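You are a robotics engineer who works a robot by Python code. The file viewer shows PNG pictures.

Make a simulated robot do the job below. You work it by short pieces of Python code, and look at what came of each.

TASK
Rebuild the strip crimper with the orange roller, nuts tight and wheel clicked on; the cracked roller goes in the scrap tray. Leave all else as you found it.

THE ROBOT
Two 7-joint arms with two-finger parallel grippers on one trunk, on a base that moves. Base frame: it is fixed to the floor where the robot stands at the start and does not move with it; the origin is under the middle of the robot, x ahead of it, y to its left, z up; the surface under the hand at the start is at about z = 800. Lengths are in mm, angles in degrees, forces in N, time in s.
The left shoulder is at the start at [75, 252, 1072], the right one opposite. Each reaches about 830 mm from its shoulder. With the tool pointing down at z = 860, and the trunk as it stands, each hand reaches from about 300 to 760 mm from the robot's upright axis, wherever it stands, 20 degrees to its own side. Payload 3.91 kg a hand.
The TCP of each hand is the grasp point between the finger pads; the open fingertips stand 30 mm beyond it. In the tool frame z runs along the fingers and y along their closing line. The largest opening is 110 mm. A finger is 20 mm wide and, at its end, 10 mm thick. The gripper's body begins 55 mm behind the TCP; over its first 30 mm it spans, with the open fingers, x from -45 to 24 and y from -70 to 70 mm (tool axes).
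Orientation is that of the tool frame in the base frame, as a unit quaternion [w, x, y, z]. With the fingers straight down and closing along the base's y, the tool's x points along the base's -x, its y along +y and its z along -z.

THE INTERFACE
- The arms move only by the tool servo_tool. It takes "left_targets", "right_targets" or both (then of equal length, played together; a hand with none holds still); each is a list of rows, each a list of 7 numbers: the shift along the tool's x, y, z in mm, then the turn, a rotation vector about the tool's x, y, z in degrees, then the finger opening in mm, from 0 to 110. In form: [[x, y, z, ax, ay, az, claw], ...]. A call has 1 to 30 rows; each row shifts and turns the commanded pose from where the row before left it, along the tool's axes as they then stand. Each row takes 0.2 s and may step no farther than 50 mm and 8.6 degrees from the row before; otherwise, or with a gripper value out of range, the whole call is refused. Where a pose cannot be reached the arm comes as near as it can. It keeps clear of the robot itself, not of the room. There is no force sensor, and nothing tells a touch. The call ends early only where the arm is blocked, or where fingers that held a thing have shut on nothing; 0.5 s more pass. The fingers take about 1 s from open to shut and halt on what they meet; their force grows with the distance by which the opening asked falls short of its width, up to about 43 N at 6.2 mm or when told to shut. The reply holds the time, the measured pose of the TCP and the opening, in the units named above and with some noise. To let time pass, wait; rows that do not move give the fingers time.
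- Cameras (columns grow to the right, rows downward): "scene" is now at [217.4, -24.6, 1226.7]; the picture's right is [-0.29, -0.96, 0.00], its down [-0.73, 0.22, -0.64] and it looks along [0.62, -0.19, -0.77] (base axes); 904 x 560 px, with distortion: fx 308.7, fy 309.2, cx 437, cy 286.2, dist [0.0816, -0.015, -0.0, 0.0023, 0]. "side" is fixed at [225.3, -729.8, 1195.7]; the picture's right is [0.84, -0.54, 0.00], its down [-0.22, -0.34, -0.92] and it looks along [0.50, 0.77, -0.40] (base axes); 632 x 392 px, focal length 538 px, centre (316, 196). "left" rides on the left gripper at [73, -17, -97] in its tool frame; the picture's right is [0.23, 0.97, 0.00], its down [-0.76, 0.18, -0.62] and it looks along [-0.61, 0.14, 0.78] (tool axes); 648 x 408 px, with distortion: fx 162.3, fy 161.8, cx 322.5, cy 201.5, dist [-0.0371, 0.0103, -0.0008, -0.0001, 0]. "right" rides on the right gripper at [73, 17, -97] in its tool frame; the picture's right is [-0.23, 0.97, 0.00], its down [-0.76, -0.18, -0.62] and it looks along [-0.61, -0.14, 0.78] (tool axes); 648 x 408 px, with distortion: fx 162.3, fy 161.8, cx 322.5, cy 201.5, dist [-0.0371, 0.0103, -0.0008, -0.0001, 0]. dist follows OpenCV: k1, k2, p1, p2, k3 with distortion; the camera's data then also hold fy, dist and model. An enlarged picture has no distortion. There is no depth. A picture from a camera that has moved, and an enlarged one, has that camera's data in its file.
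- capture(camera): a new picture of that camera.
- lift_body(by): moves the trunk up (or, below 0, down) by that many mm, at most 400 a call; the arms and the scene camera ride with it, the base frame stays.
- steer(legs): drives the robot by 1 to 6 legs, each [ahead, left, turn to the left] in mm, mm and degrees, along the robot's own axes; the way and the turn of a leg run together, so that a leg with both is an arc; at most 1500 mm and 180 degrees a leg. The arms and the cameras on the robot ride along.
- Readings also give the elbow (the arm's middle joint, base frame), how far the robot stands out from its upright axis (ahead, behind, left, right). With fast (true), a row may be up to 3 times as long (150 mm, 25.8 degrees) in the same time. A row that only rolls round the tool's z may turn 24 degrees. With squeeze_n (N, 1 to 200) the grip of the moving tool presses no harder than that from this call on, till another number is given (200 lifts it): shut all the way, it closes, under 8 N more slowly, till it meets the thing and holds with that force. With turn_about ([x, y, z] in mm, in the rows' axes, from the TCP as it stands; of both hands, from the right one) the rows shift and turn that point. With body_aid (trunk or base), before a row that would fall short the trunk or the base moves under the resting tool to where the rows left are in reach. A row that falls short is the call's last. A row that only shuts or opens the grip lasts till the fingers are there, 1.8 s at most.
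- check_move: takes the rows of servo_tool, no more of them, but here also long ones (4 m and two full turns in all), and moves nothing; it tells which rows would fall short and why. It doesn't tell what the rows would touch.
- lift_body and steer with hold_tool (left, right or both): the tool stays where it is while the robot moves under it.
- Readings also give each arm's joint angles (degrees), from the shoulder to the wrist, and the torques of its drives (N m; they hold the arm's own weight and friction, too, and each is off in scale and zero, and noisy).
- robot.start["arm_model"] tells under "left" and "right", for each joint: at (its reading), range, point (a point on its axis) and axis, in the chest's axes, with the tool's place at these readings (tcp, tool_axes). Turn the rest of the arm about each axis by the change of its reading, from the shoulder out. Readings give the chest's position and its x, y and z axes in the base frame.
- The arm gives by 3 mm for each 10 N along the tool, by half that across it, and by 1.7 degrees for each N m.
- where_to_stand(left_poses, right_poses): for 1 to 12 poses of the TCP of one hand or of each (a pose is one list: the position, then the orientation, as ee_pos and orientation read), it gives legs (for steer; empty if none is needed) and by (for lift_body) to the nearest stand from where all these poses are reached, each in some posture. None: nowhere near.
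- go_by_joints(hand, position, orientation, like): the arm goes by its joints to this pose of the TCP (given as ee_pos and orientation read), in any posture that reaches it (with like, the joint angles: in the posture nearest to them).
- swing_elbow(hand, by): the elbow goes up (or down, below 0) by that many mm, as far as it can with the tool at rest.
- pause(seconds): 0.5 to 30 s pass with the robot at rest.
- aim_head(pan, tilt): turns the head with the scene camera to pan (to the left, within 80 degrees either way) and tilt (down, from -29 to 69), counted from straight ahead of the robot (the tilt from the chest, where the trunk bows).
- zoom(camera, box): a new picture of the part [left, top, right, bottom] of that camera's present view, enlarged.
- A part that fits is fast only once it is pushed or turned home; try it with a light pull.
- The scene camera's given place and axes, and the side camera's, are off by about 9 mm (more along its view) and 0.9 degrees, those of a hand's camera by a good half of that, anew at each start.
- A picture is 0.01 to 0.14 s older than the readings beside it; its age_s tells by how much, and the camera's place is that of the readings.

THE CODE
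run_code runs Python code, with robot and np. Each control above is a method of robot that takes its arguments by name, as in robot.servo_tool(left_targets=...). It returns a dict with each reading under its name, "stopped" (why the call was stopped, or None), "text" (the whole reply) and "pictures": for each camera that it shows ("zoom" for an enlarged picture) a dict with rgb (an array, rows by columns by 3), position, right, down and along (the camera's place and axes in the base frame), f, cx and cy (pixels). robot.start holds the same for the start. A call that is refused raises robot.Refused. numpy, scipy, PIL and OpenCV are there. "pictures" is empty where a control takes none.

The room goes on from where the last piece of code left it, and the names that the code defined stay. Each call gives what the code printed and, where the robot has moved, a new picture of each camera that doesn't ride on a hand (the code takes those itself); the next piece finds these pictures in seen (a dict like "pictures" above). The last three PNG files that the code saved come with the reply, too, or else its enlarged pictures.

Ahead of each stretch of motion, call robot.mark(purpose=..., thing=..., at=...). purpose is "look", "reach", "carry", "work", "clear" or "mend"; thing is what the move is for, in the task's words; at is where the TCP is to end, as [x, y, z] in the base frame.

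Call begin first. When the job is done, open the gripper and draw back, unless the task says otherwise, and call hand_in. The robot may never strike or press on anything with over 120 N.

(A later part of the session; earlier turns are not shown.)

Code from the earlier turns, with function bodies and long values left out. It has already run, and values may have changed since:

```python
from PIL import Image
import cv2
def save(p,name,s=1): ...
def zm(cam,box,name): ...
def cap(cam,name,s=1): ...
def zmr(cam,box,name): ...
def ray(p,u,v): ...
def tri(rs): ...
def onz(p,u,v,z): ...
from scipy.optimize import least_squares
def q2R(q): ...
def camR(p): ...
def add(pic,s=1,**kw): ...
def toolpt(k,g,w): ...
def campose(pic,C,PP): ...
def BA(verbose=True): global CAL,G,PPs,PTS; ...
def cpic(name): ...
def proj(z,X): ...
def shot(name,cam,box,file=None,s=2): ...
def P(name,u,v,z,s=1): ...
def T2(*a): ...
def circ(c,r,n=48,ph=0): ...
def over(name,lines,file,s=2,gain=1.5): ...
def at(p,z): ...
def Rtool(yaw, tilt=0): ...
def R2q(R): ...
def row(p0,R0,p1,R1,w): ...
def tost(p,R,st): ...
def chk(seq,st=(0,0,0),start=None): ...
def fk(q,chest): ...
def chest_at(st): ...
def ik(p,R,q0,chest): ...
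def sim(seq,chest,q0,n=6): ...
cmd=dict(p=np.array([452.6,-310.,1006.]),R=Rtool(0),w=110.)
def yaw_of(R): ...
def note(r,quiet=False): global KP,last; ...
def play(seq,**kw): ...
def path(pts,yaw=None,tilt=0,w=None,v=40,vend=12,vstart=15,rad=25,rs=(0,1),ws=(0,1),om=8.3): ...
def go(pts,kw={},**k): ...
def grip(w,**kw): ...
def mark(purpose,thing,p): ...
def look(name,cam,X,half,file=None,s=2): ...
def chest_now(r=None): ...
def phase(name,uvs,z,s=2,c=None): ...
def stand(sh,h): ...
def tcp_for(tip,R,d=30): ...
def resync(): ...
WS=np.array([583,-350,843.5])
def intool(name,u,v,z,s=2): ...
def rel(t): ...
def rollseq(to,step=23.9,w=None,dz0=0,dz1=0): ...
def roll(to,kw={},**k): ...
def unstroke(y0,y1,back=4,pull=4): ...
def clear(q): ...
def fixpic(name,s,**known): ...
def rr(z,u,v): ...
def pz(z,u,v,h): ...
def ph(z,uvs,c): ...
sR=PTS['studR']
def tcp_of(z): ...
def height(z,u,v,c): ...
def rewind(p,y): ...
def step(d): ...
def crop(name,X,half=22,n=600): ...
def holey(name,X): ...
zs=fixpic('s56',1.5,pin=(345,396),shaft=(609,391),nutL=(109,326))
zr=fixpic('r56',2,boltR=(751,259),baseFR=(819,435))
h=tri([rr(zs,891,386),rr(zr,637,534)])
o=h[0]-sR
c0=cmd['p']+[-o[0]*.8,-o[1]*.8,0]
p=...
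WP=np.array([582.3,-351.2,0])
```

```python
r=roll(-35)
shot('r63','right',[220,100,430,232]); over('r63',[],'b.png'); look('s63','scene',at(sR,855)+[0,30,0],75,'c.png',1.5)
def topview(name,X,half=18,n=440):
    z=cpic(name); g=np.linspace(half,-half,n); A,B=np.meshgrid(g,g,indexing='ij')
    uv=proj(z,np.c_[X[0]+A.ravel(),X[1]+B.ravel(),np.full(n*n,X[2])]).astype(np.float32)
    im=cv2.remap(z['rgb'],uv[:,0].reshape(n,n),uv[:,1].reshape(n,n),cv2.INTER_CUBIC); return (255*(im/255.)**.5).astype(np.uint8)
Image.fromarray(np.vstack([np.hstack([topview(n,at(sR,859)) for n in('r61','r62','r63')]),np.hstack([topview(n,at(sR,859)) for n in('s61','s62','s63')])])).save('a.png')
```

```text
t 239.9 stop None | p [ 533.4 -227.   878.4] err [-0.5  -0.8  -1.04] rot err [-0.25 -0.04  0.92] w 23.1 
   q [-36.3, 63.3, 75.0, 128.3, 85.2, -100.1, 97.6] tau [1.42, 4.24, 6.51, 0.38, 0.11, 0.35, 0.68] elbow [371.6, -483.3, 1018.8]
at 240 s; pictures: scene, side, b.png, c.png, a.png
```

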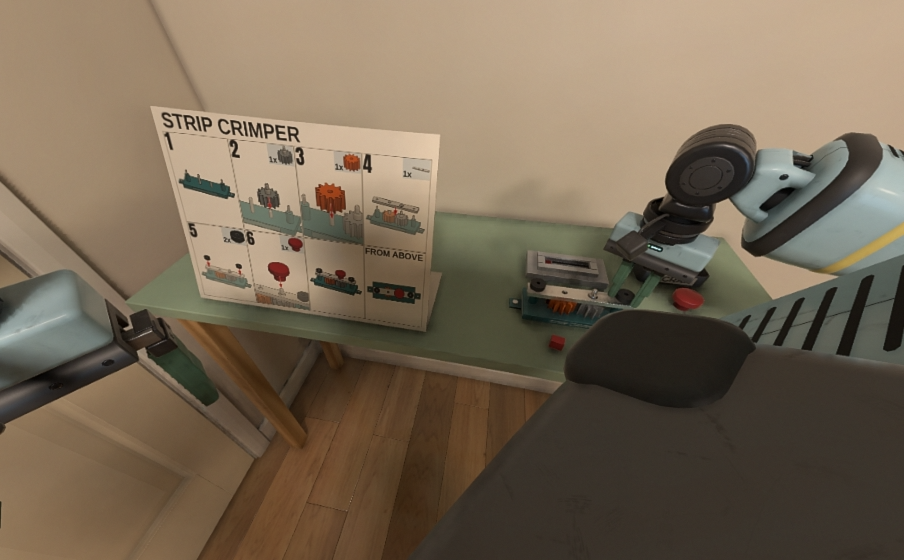

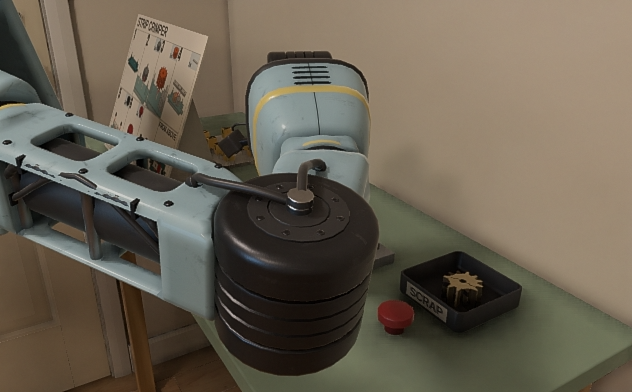

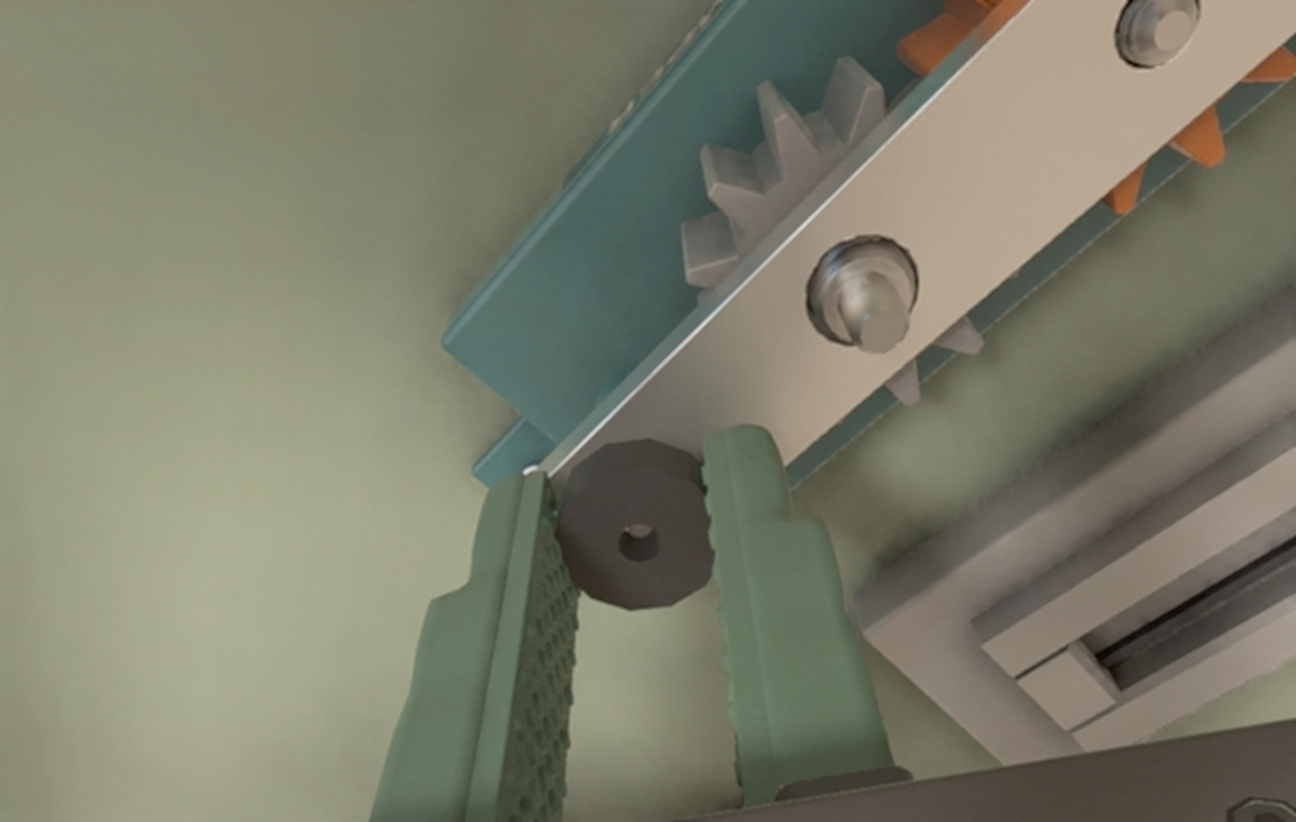

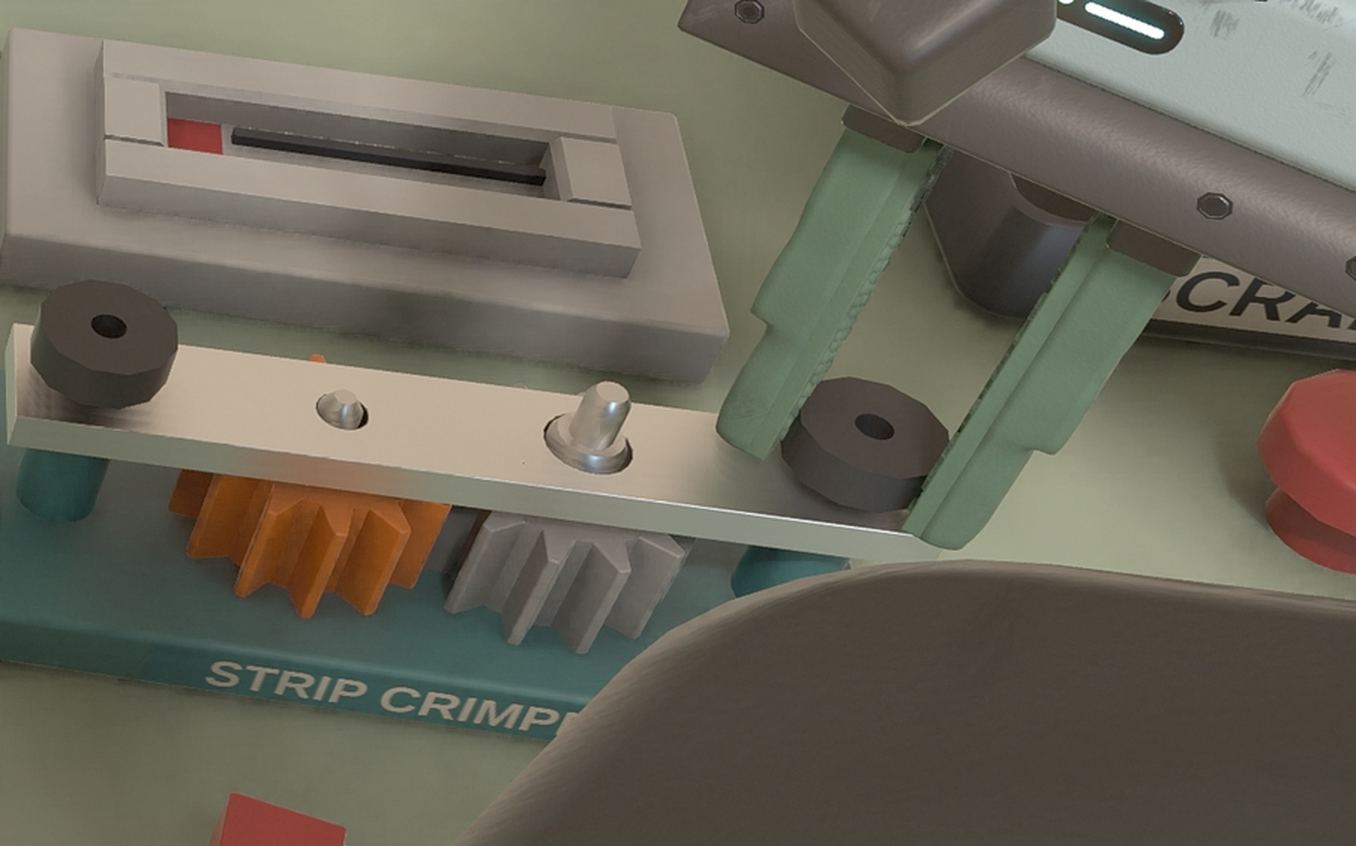

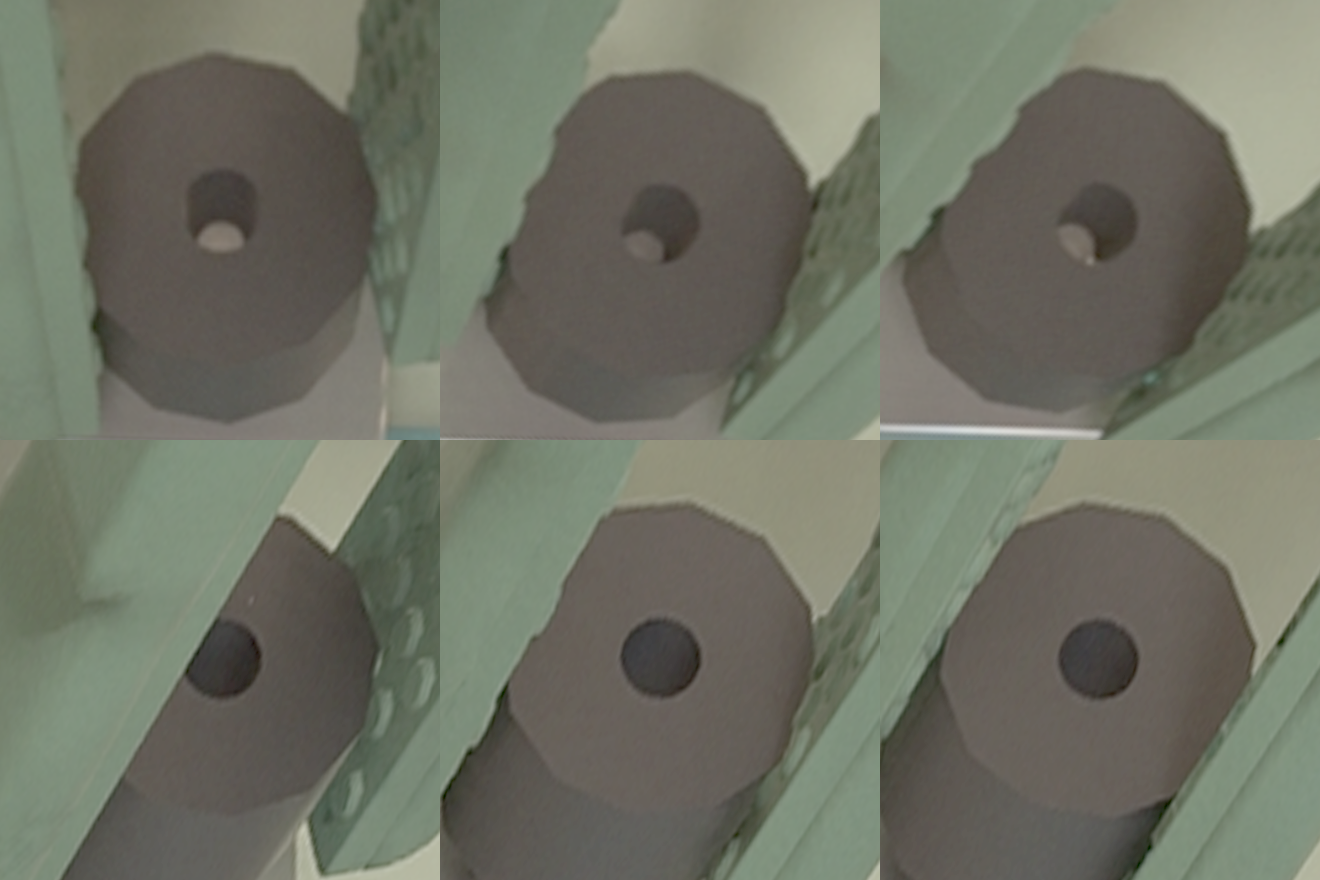

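```python
WP=np.array([583.3,-352.3,0])
mark('clear','right nut',at(sR,905))
grip(38)
mark('reach','wheel',at(WP,842.5))
go([at(cmd['p'],908),at(WP,900)+[0,.7,0],at(WP,862)+[0,.7,0]],yaw=-61,w=54,rs=(.15,.8),ws=(.2,.7),vstart=10,vend=6,rad=16)
shot('r64','right',[220,100,430,232]); look('s64','scene',[560,-290,830],85); look('d64','side',at(WS,820),55)
L=[circ(at(WP,825.5),20.7,12,14),circ(at(WP,816),20.7,12,14),circ(at(WP,799.5),12)]
over('r64',L,'a.png'); over('s64',L,'b.png',1.5); over('d64',L,'c.png')
```

```text
t 240.5 stop None | p [ 531.8 -225.6  879.9] err [-2.1   0.6   0.46] rot err [-0.22  0.07 -0.02] w 37.8 
   q [-36.2, 63.4, 74.9, 128.4, 85.2, -100.0, 98.8] tau [0.63, 4.6, 6.49, 0.46, -0.07, -0.05, 0.09] elbow [373.6, -486.0, 1017.0]
t 242.3 stop None | p [ 582.7 -352.4  861.6] err [-0.6 -0.8 -0.4] rot err [-0.2   0.12  0.23] w 53.2 
   q [-42.9, 54.1, 80.4, 111.1, 82.6, -96.3, 97.5] tau [-1.53, 4.53, 7.47, 0.4, -0.04, 0.08, 0.03] elbow [321.5, -510.2, 1025.8]
at 242 s; pictures: scene, side, a.png, b.png, c.png
```

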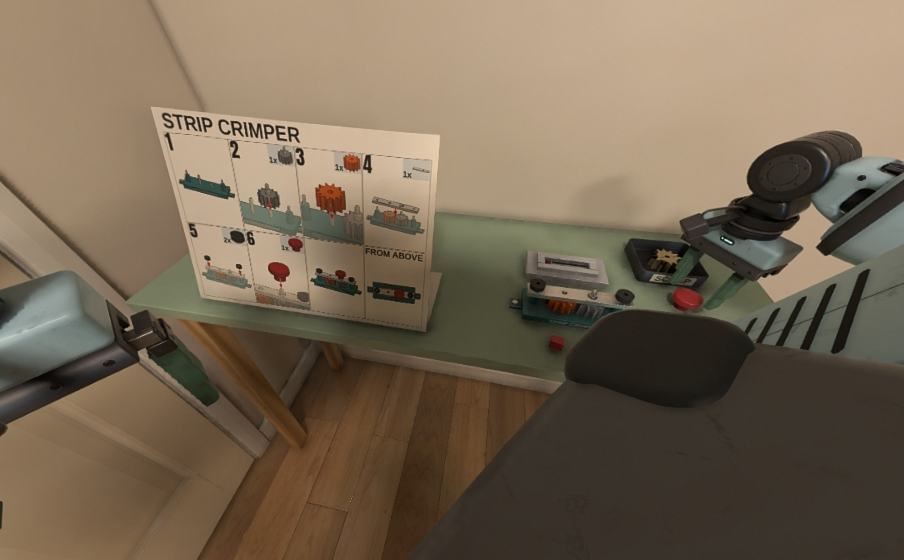

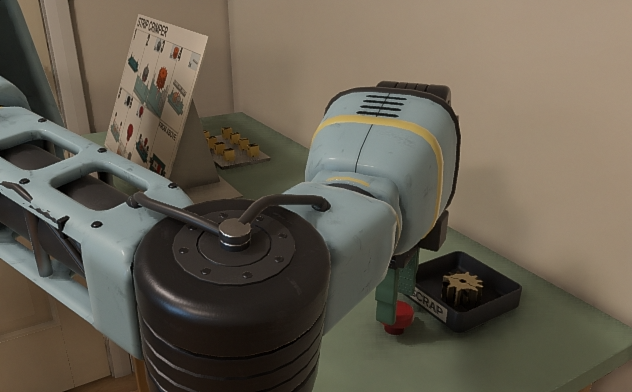

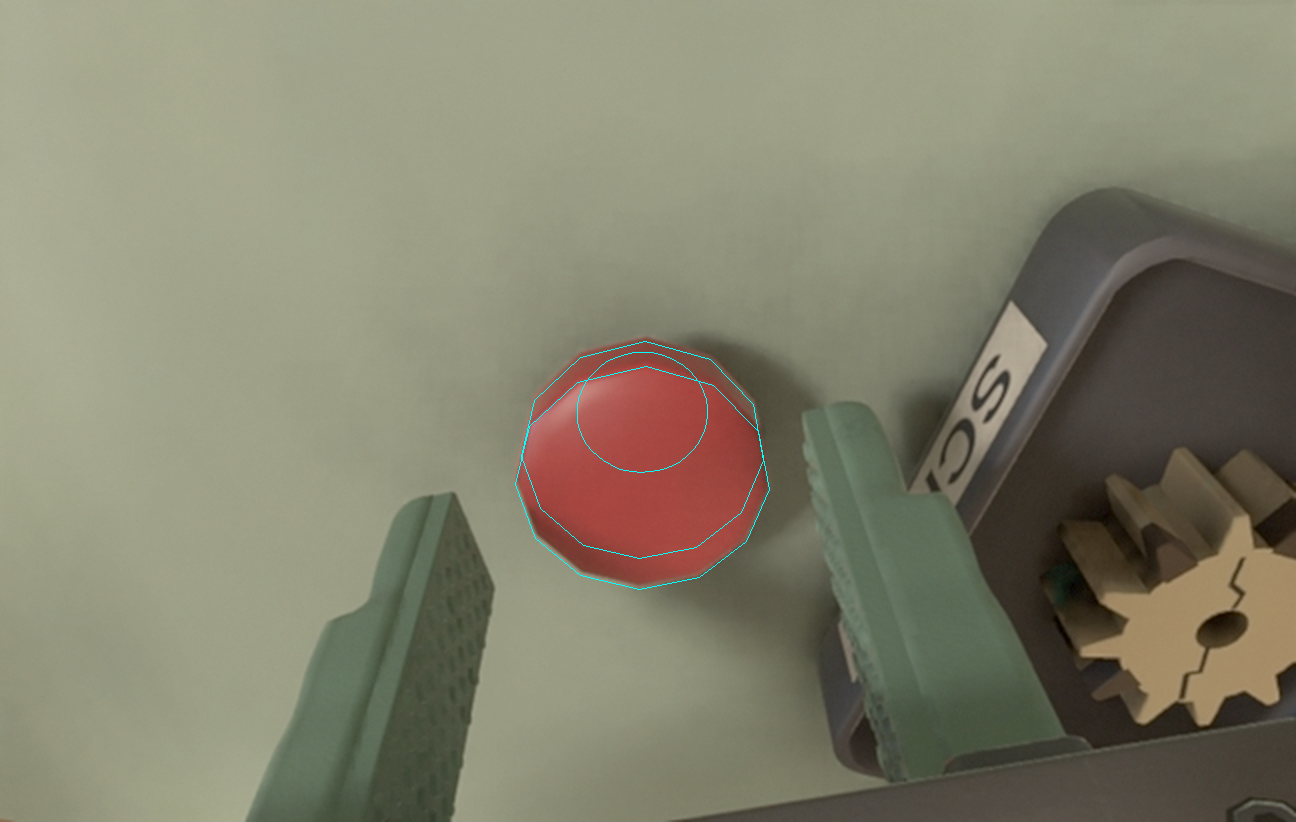

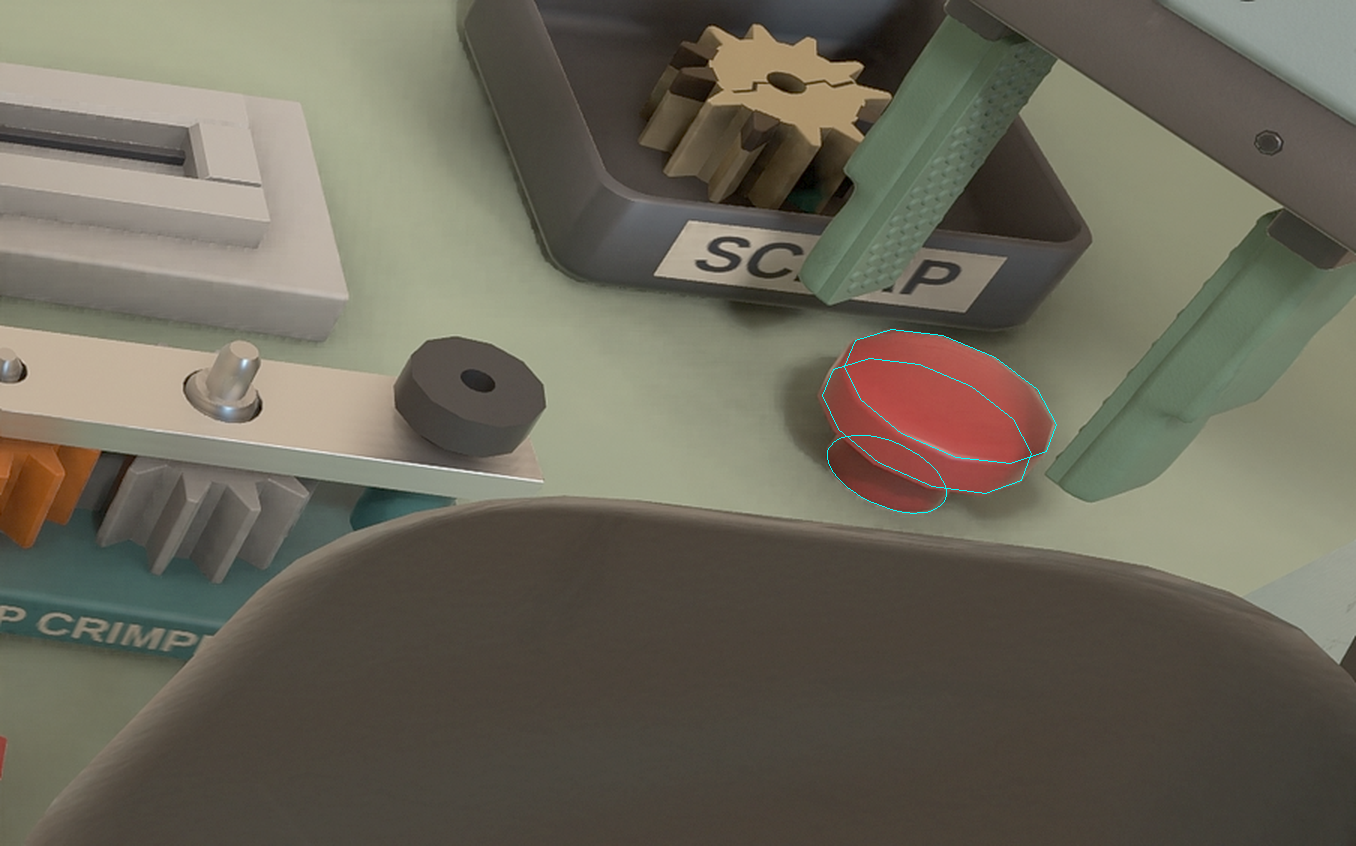

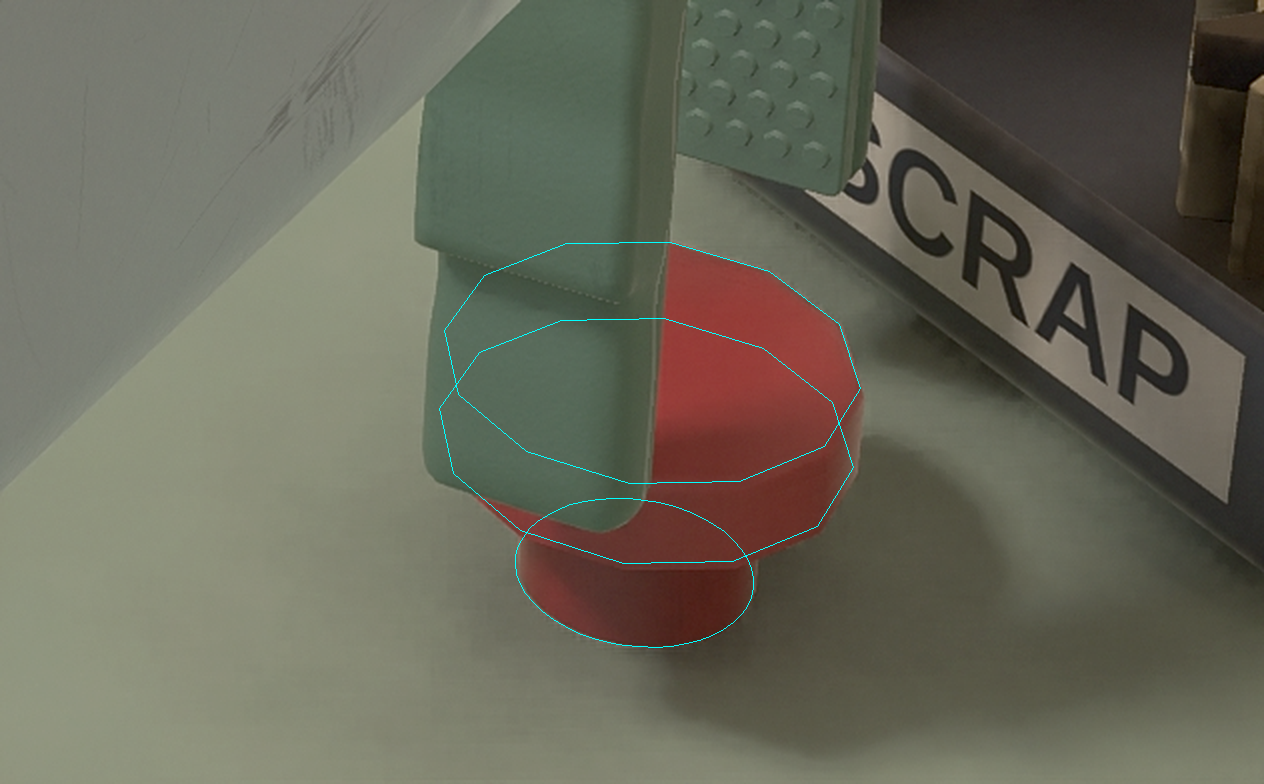

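```python
SH=PTS['shaft']
go([at(cmd['p'],843.0)+[.3,0,0]],w=52,vend=4)
grip(0)
assert 37<last['right_gripper_width']<42
mark('carry','wheel',at(SH,891.5))
cW=at(SH,0)+[.2,.8,0]
go([at(cmd['p'],918),at(cW,921),at(cW,905.5)],yaw=-31,rs=(.2,.85),vstart=8,vend=3,rad=14,v=35)
shot('r65','right',[220,100,430,232]); over('r65',[],'a.png'); look('s65','scene',at(SH,865),72,'b.png',1.5)
```

```text
t 243.0 stop None | p [ 582.8 -352.9  842.1] err [-0.8 -1.3 -0.9] rot err [-0.2   0.12  0.33] w 53.2 
   q [-42.5, 53.8, 77.0, 110.7, 81.1, -93.5, 97.2] tau [-1.65, 3.45, 7.31, 0.6, -0.07, -0.04, 0.13] elbow [318.8, -511.3, 1018.3]
t 243.8 stop None | p [ 582.8 -352.8  842.2] err [-0.8 -1.2 -0.8] rot err [-0.2   0.12 -0.34] w 40.1 
   q [-42.5, 53.8, 76.9, 110.7, 81.1, -93.5, 97.7] tau [-1.71, 3.87, 7.16, 0.72, -0.07, 0.04, 0.17] elbow [319.6, -508.0, 1019.1]
t 246.3 stop None | p [ 533.9 -180.7  905.4] err [-0.95  0.05 -0.1 ] rot err [ 0.22 -0.06  0.15] w 40.1 
   q [-42.4, 72.5, 81.8, 128.0, 90.7, -98.4, 103.0] tau [2.73, 3.82, 6.72, -0.94, -0.03, 0.04, 0.07] elbow [415.9, -461.6, 1048.7]
at 246 s; pictures: scene, side, a.png, b.png
```

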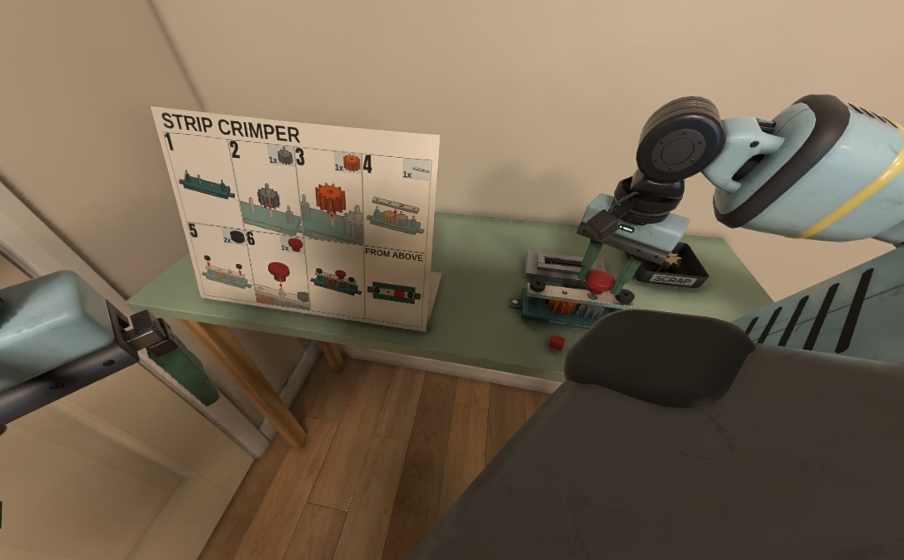

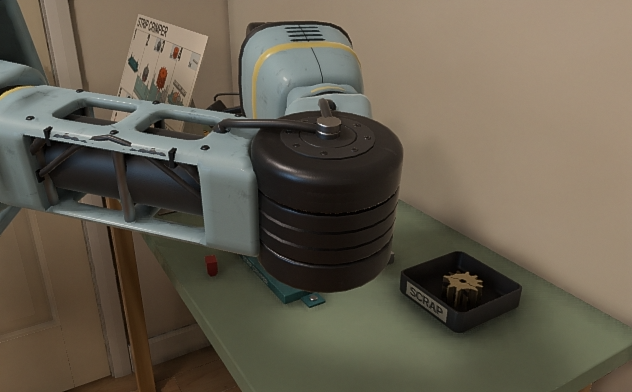

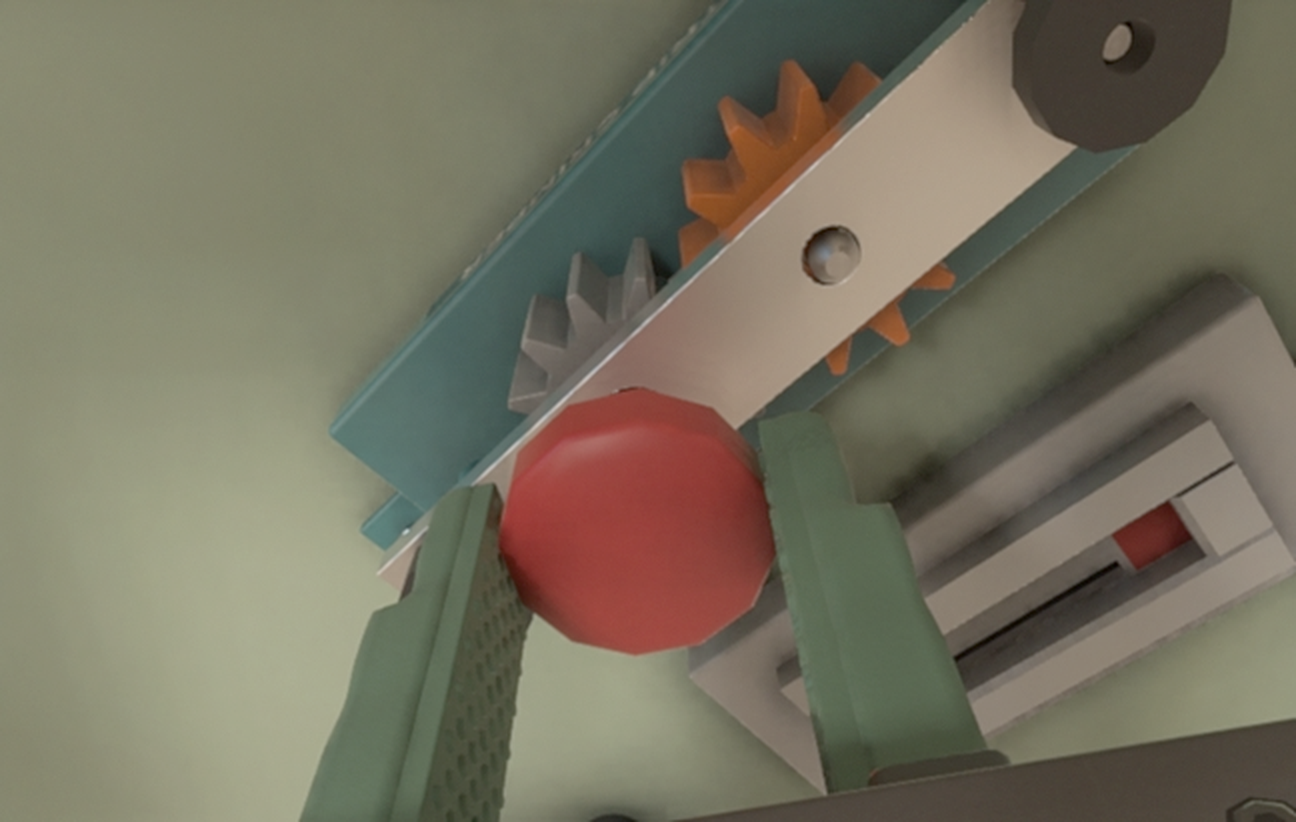

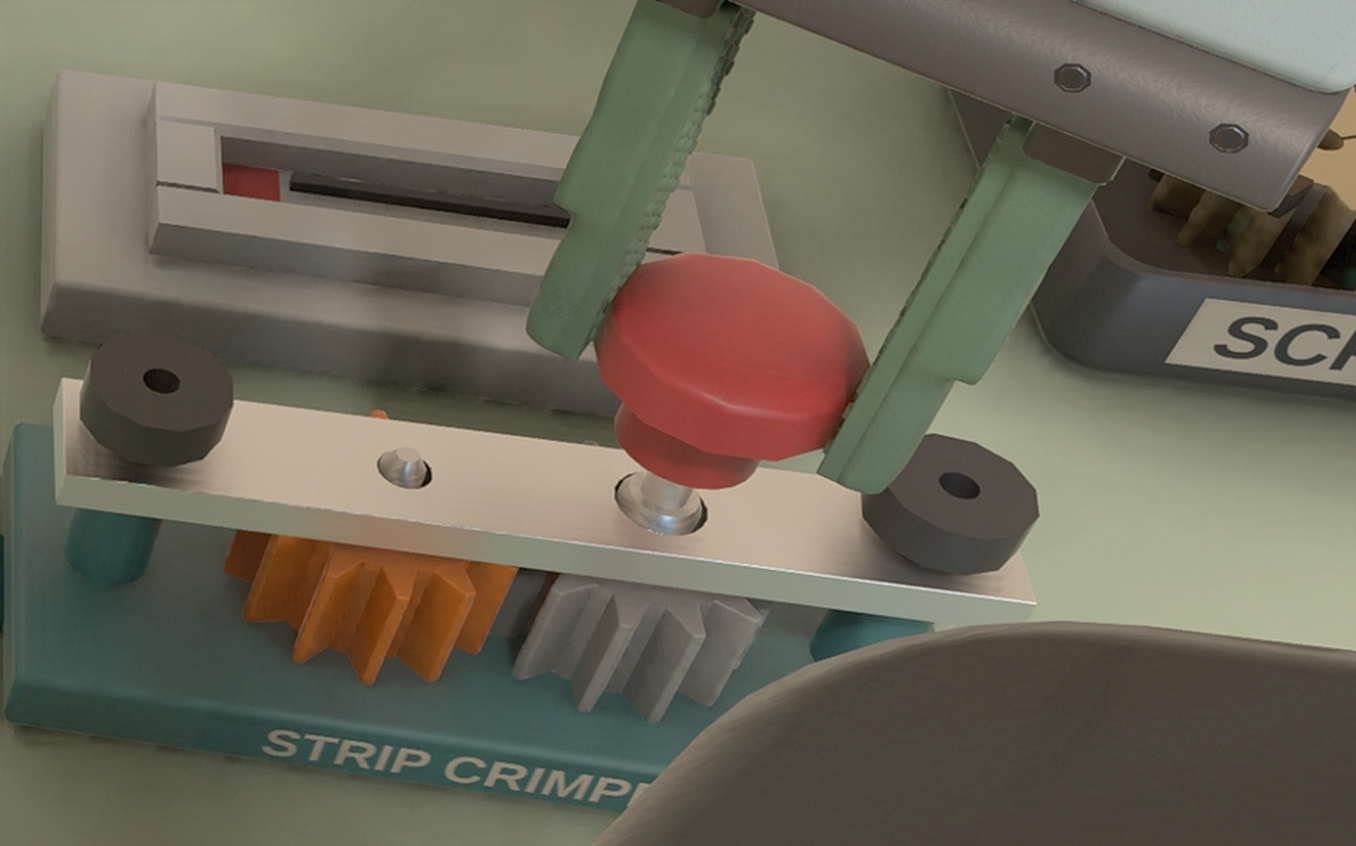

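```python
a_r=fixpic('r5',2,pin=(860,181),baseFR=(342,344)); a_s=fixpic('s5',1.5,nutL=(176,402),pin=(410,471))
V_r=np.array([pz(a_r,652,537,874.5),pz(a_r,660,284,864.8)]); V_s=np.array([pz(a_s,740,529,864.8),pz(a_s,660,332,874.5),pz(a_s,720,339,874.5)])
def wheel_off(zr,ur,zs,us):
    f=lambda t: np.r_[((proj(zr,V_r+t)+.5)*2-.5-np.array(ur)).ravel(),((proj(zs,V_s+t)+.5)*1.5-.5-np.array(us)).ravel()]
    r=least_squares(f,np.zeros(3)); print('offset',r.x,'res',np.abs(r.fun).max()); return r.x
print(V_r.mean(0)-SH)
zr=fixpic('r65',2,pin=(835,262),baseFR=(330,433),nutL=(1128,46)); zs=fixpic('s65',1.5,nutL=(161,381),pin=(407,455),nutR=(959,486))
o=wheel_off(zr,[(639,655),(640,388)],zs,[(775,461),(690,253),(753,260)])
```

```text
r5 shift [-0.06 -0.14 -0.19 -0.    0.    0.01] res 0.039624735808223926
s5 shift [-0.02 -0.04  0.03  0.01  0.   -0.02] res 0.1026920547736796
[ 0.55  0.43 10.58]
r65 shift [ 0.33  0.26  0.59 -0.01  0.01 -0.1 ] res 0.4064827947268233
s65 shift [ 0.08 -0.06 -0.02  0.   -0.01 -0.  ] res 0.11605023291410521
offset [-1.5   1.4  14.24] res 4.6454335858543345
at 246 s; pictures: none, as the robot has not moved
```

```python
c0=cmd['p']+[1.4,-1.35,0]; zseat=c0[2]-o[2]
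mark('work','wheel',at(SH,zseat))
go([c0+[0,0,-1.5],at(c0,zseat-5)],v=4,vend=3,vstart=2.5,rad=.7)
shot('r66','right',[220,100,430,232]); over('r66',[],'a.png'); look('s66','scene',at(SH,865),72,'b.png',1.5)
```

```text
t 247.6 stop None | p [ 535.  -181.5  891.2] err [-1.25  0.6   4.94] rot err [ 0.08 -0.14  0.04] w 40.1 
   q [-43.0, 72.0, 79.5, 127.7, 88.8, -96.1, 102.3] tau [-0.61, 2.92, 3.3, -0.95, -0.25, 0.03, 0.09] elbow [408.6, -461.6, 1048.9]
at 248 s; pictures: scene, side, a.png, b.png
```

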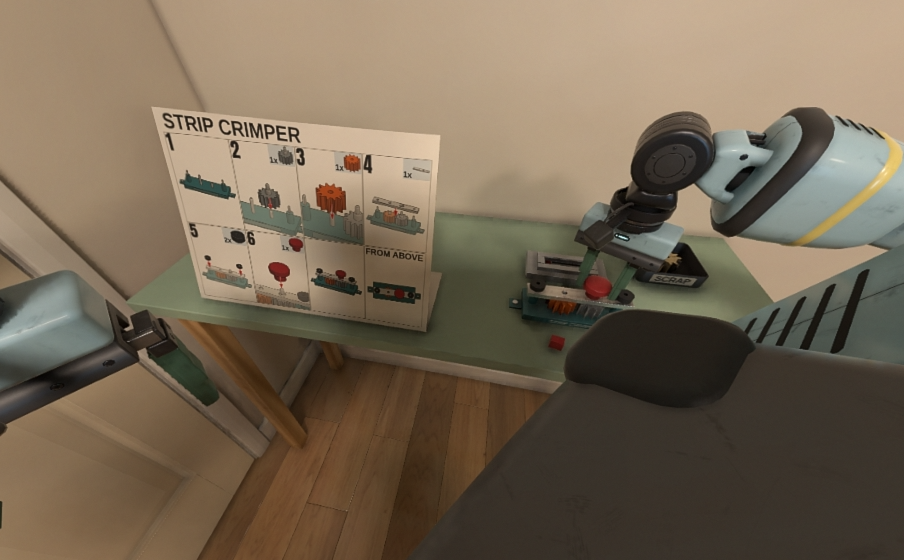

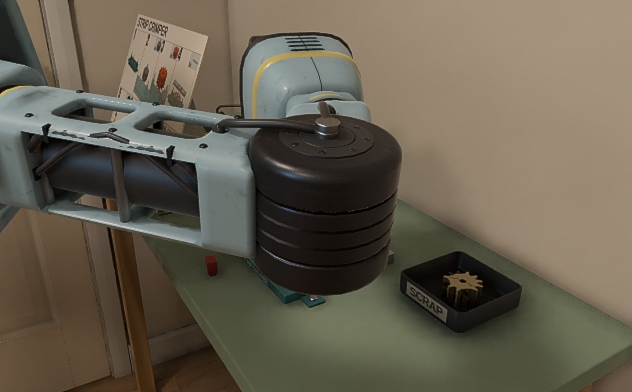

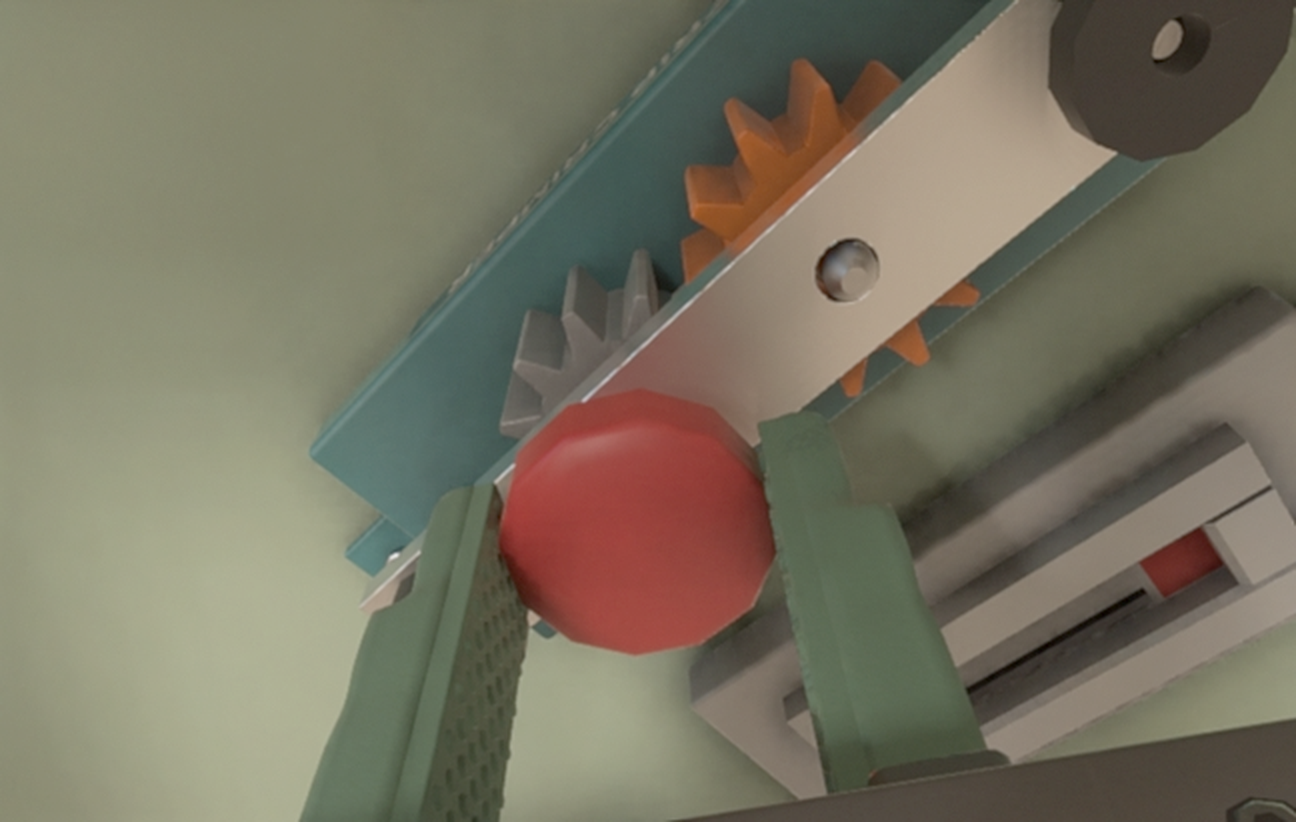

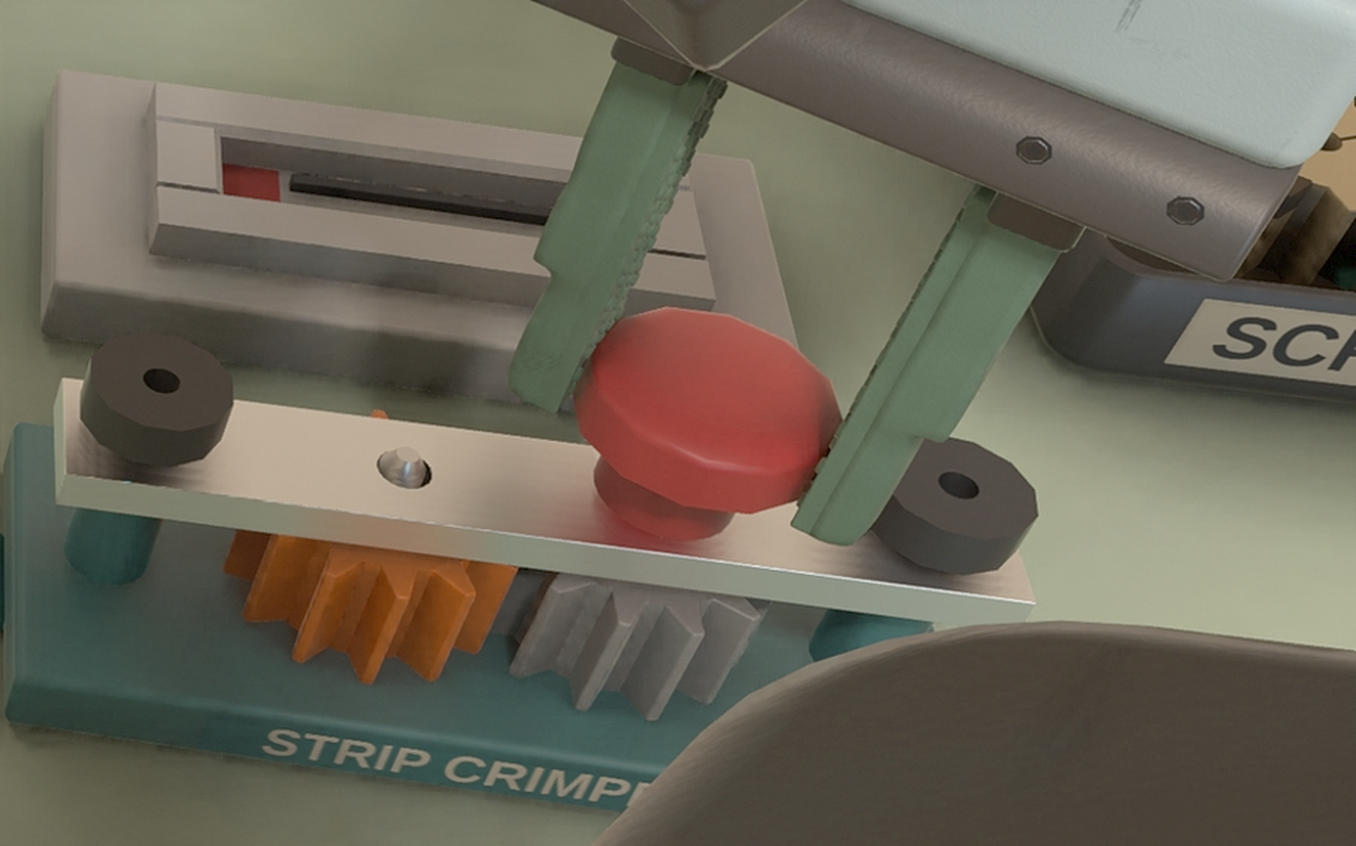

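```python
import inspect
zr=fixpic('r66',2,pin=(852,278),baseFR=(310,455),nutL=(1181,44))
zs=fixpic('s66',1.5,nutL=(161,381),pin=(407,455),nutR=(959,486))
print(V_r,V_s)
wheel_off(zr,[(639,655),(640,388)],zs,[(751,513),(668,307),(731,314)])
shot('r67','right',[220,100,430,232]); over('r67',[],'a.png'); look('s67','scene',at(SH,865),72,'b.png',1.5)
```

```text
r66 shift [ 0.73 -0.26  0.2  -0.02 -0.02 -0.05] res 0.3420952175515149
s66 shift [ 0.25 -0.15 -0.2   0.01 -0.01  0.  ] res 0.18360612259338183
[[ 549.48 -196.24  874.5 ]
 [ 520.93 -165.99  864.8 ]] [[ 514.1  -186.67  864.8 ]
 [ 554.38 -176.97  874.5 ]
 [ 554.25 -187.63  874.5 ]]
offset [-0.17  0.17  0.51] res 3.6256238915643735
at 248 s; pictures: a.png, b.png
```

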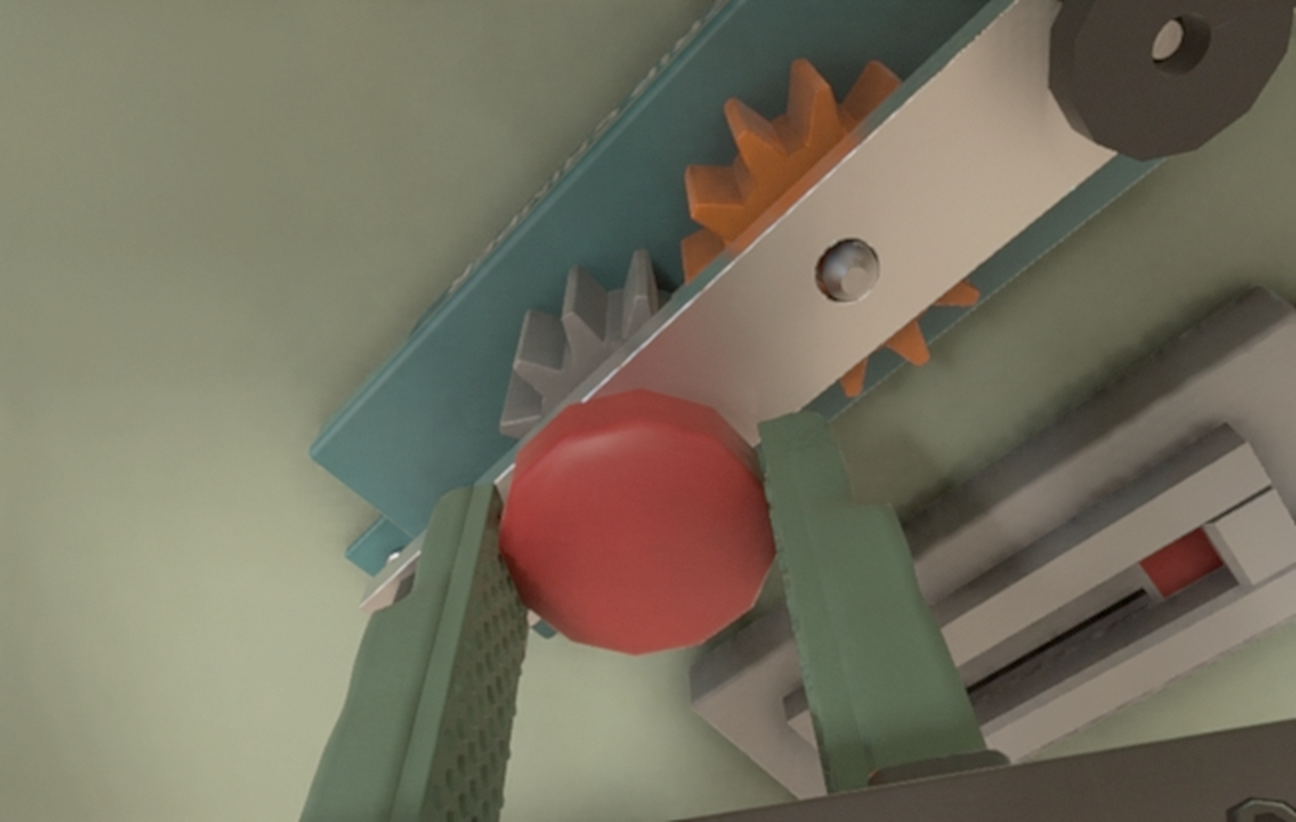

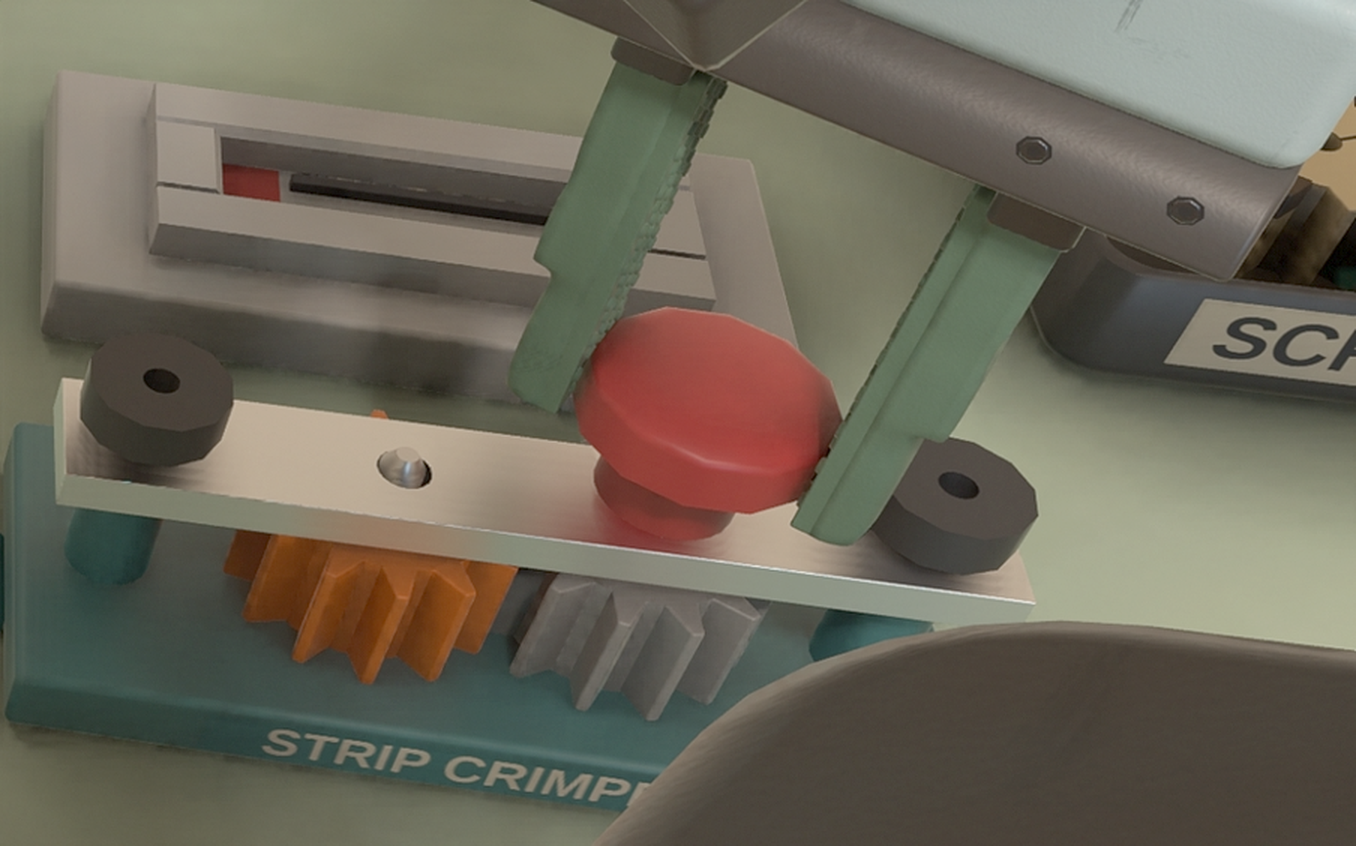

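```python
p=np.array([c0[0],c0[1],zseat-9.5])
mark('work','wheel',p)
r=go([p],yaw=-31,v=2.5,vstart=2.5,vend=2.5)
print(r['text'])
shot('r68','right',[220,100,430,232]); over('r68',[],'a.png'); look('s68','scene',at(SH,865),72,'b.png',1.5)
```

```text
t 248.3 stop None | p [ 535.1 -181.3  891.2] err [-1.15  0.8   9.44] rot err [-0.03 -0.11  0.04] w 40.1 
   q [-43.0, 72.2, 79.4, 127.5, 88.8, -96.1, 102.2] tau [-1.32, 2.58, 0.34, -1.26, -0.54, 0.57, 0.07] elbow [409.7, -461.8, 1049.6]
time_s: 248.3
left_ee_pos: [175.8, 267.5, 1001.9]
left_orientation: [0.001, -0.432, 0.902, -0.001]
left_gripper_width: 109.7
left_joint angles: [116.6, 19.5, -63.2, 109.6, 94.2, -115.2, 90.0]
left_joint torques: [17.19, -1.71, 7.64, -0.24, -0.02, -0.01, 0.17]
left_elbow: [-57.0, 419.8, 1058.6]
right_ee_pos: [535.1, -181.3, 891.2]
right_orientation: [0.001, 0.267, 0.964, 0.0]
right_gripper_width: 40.1
right_joint angles: [-43.0, 72.2, 79.4, 127.5, 88.8, -96.1, 102.2]
right_joint torques: [-1.32, 2.58, 0.34, -1.26, -0.54, 0.57, 0.07]
right_elbow: [409.7, -461.8, 1049.6]
right joints allow a turn about the tool's z of: [70.0, -270.0]
trunk travel left (down, up): [-336.0, 178.0]
robot x, y, heading: [-43.4, -100.0, 50.9]
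stands out: [481.0, 310.0, 408.0, 640.0]
chest position: [-7.0, -57.9, 1083.4]
chest axes: [[0.5355, 0.6634, -0.5226], [-0.7786, 0.6275, -0.0014], [0.327, 0.4076, 0.8526]]
head pan, tilt: [-42.0, 45.1]
at 248 s; pictures: scene, side, a.png, b.png
```

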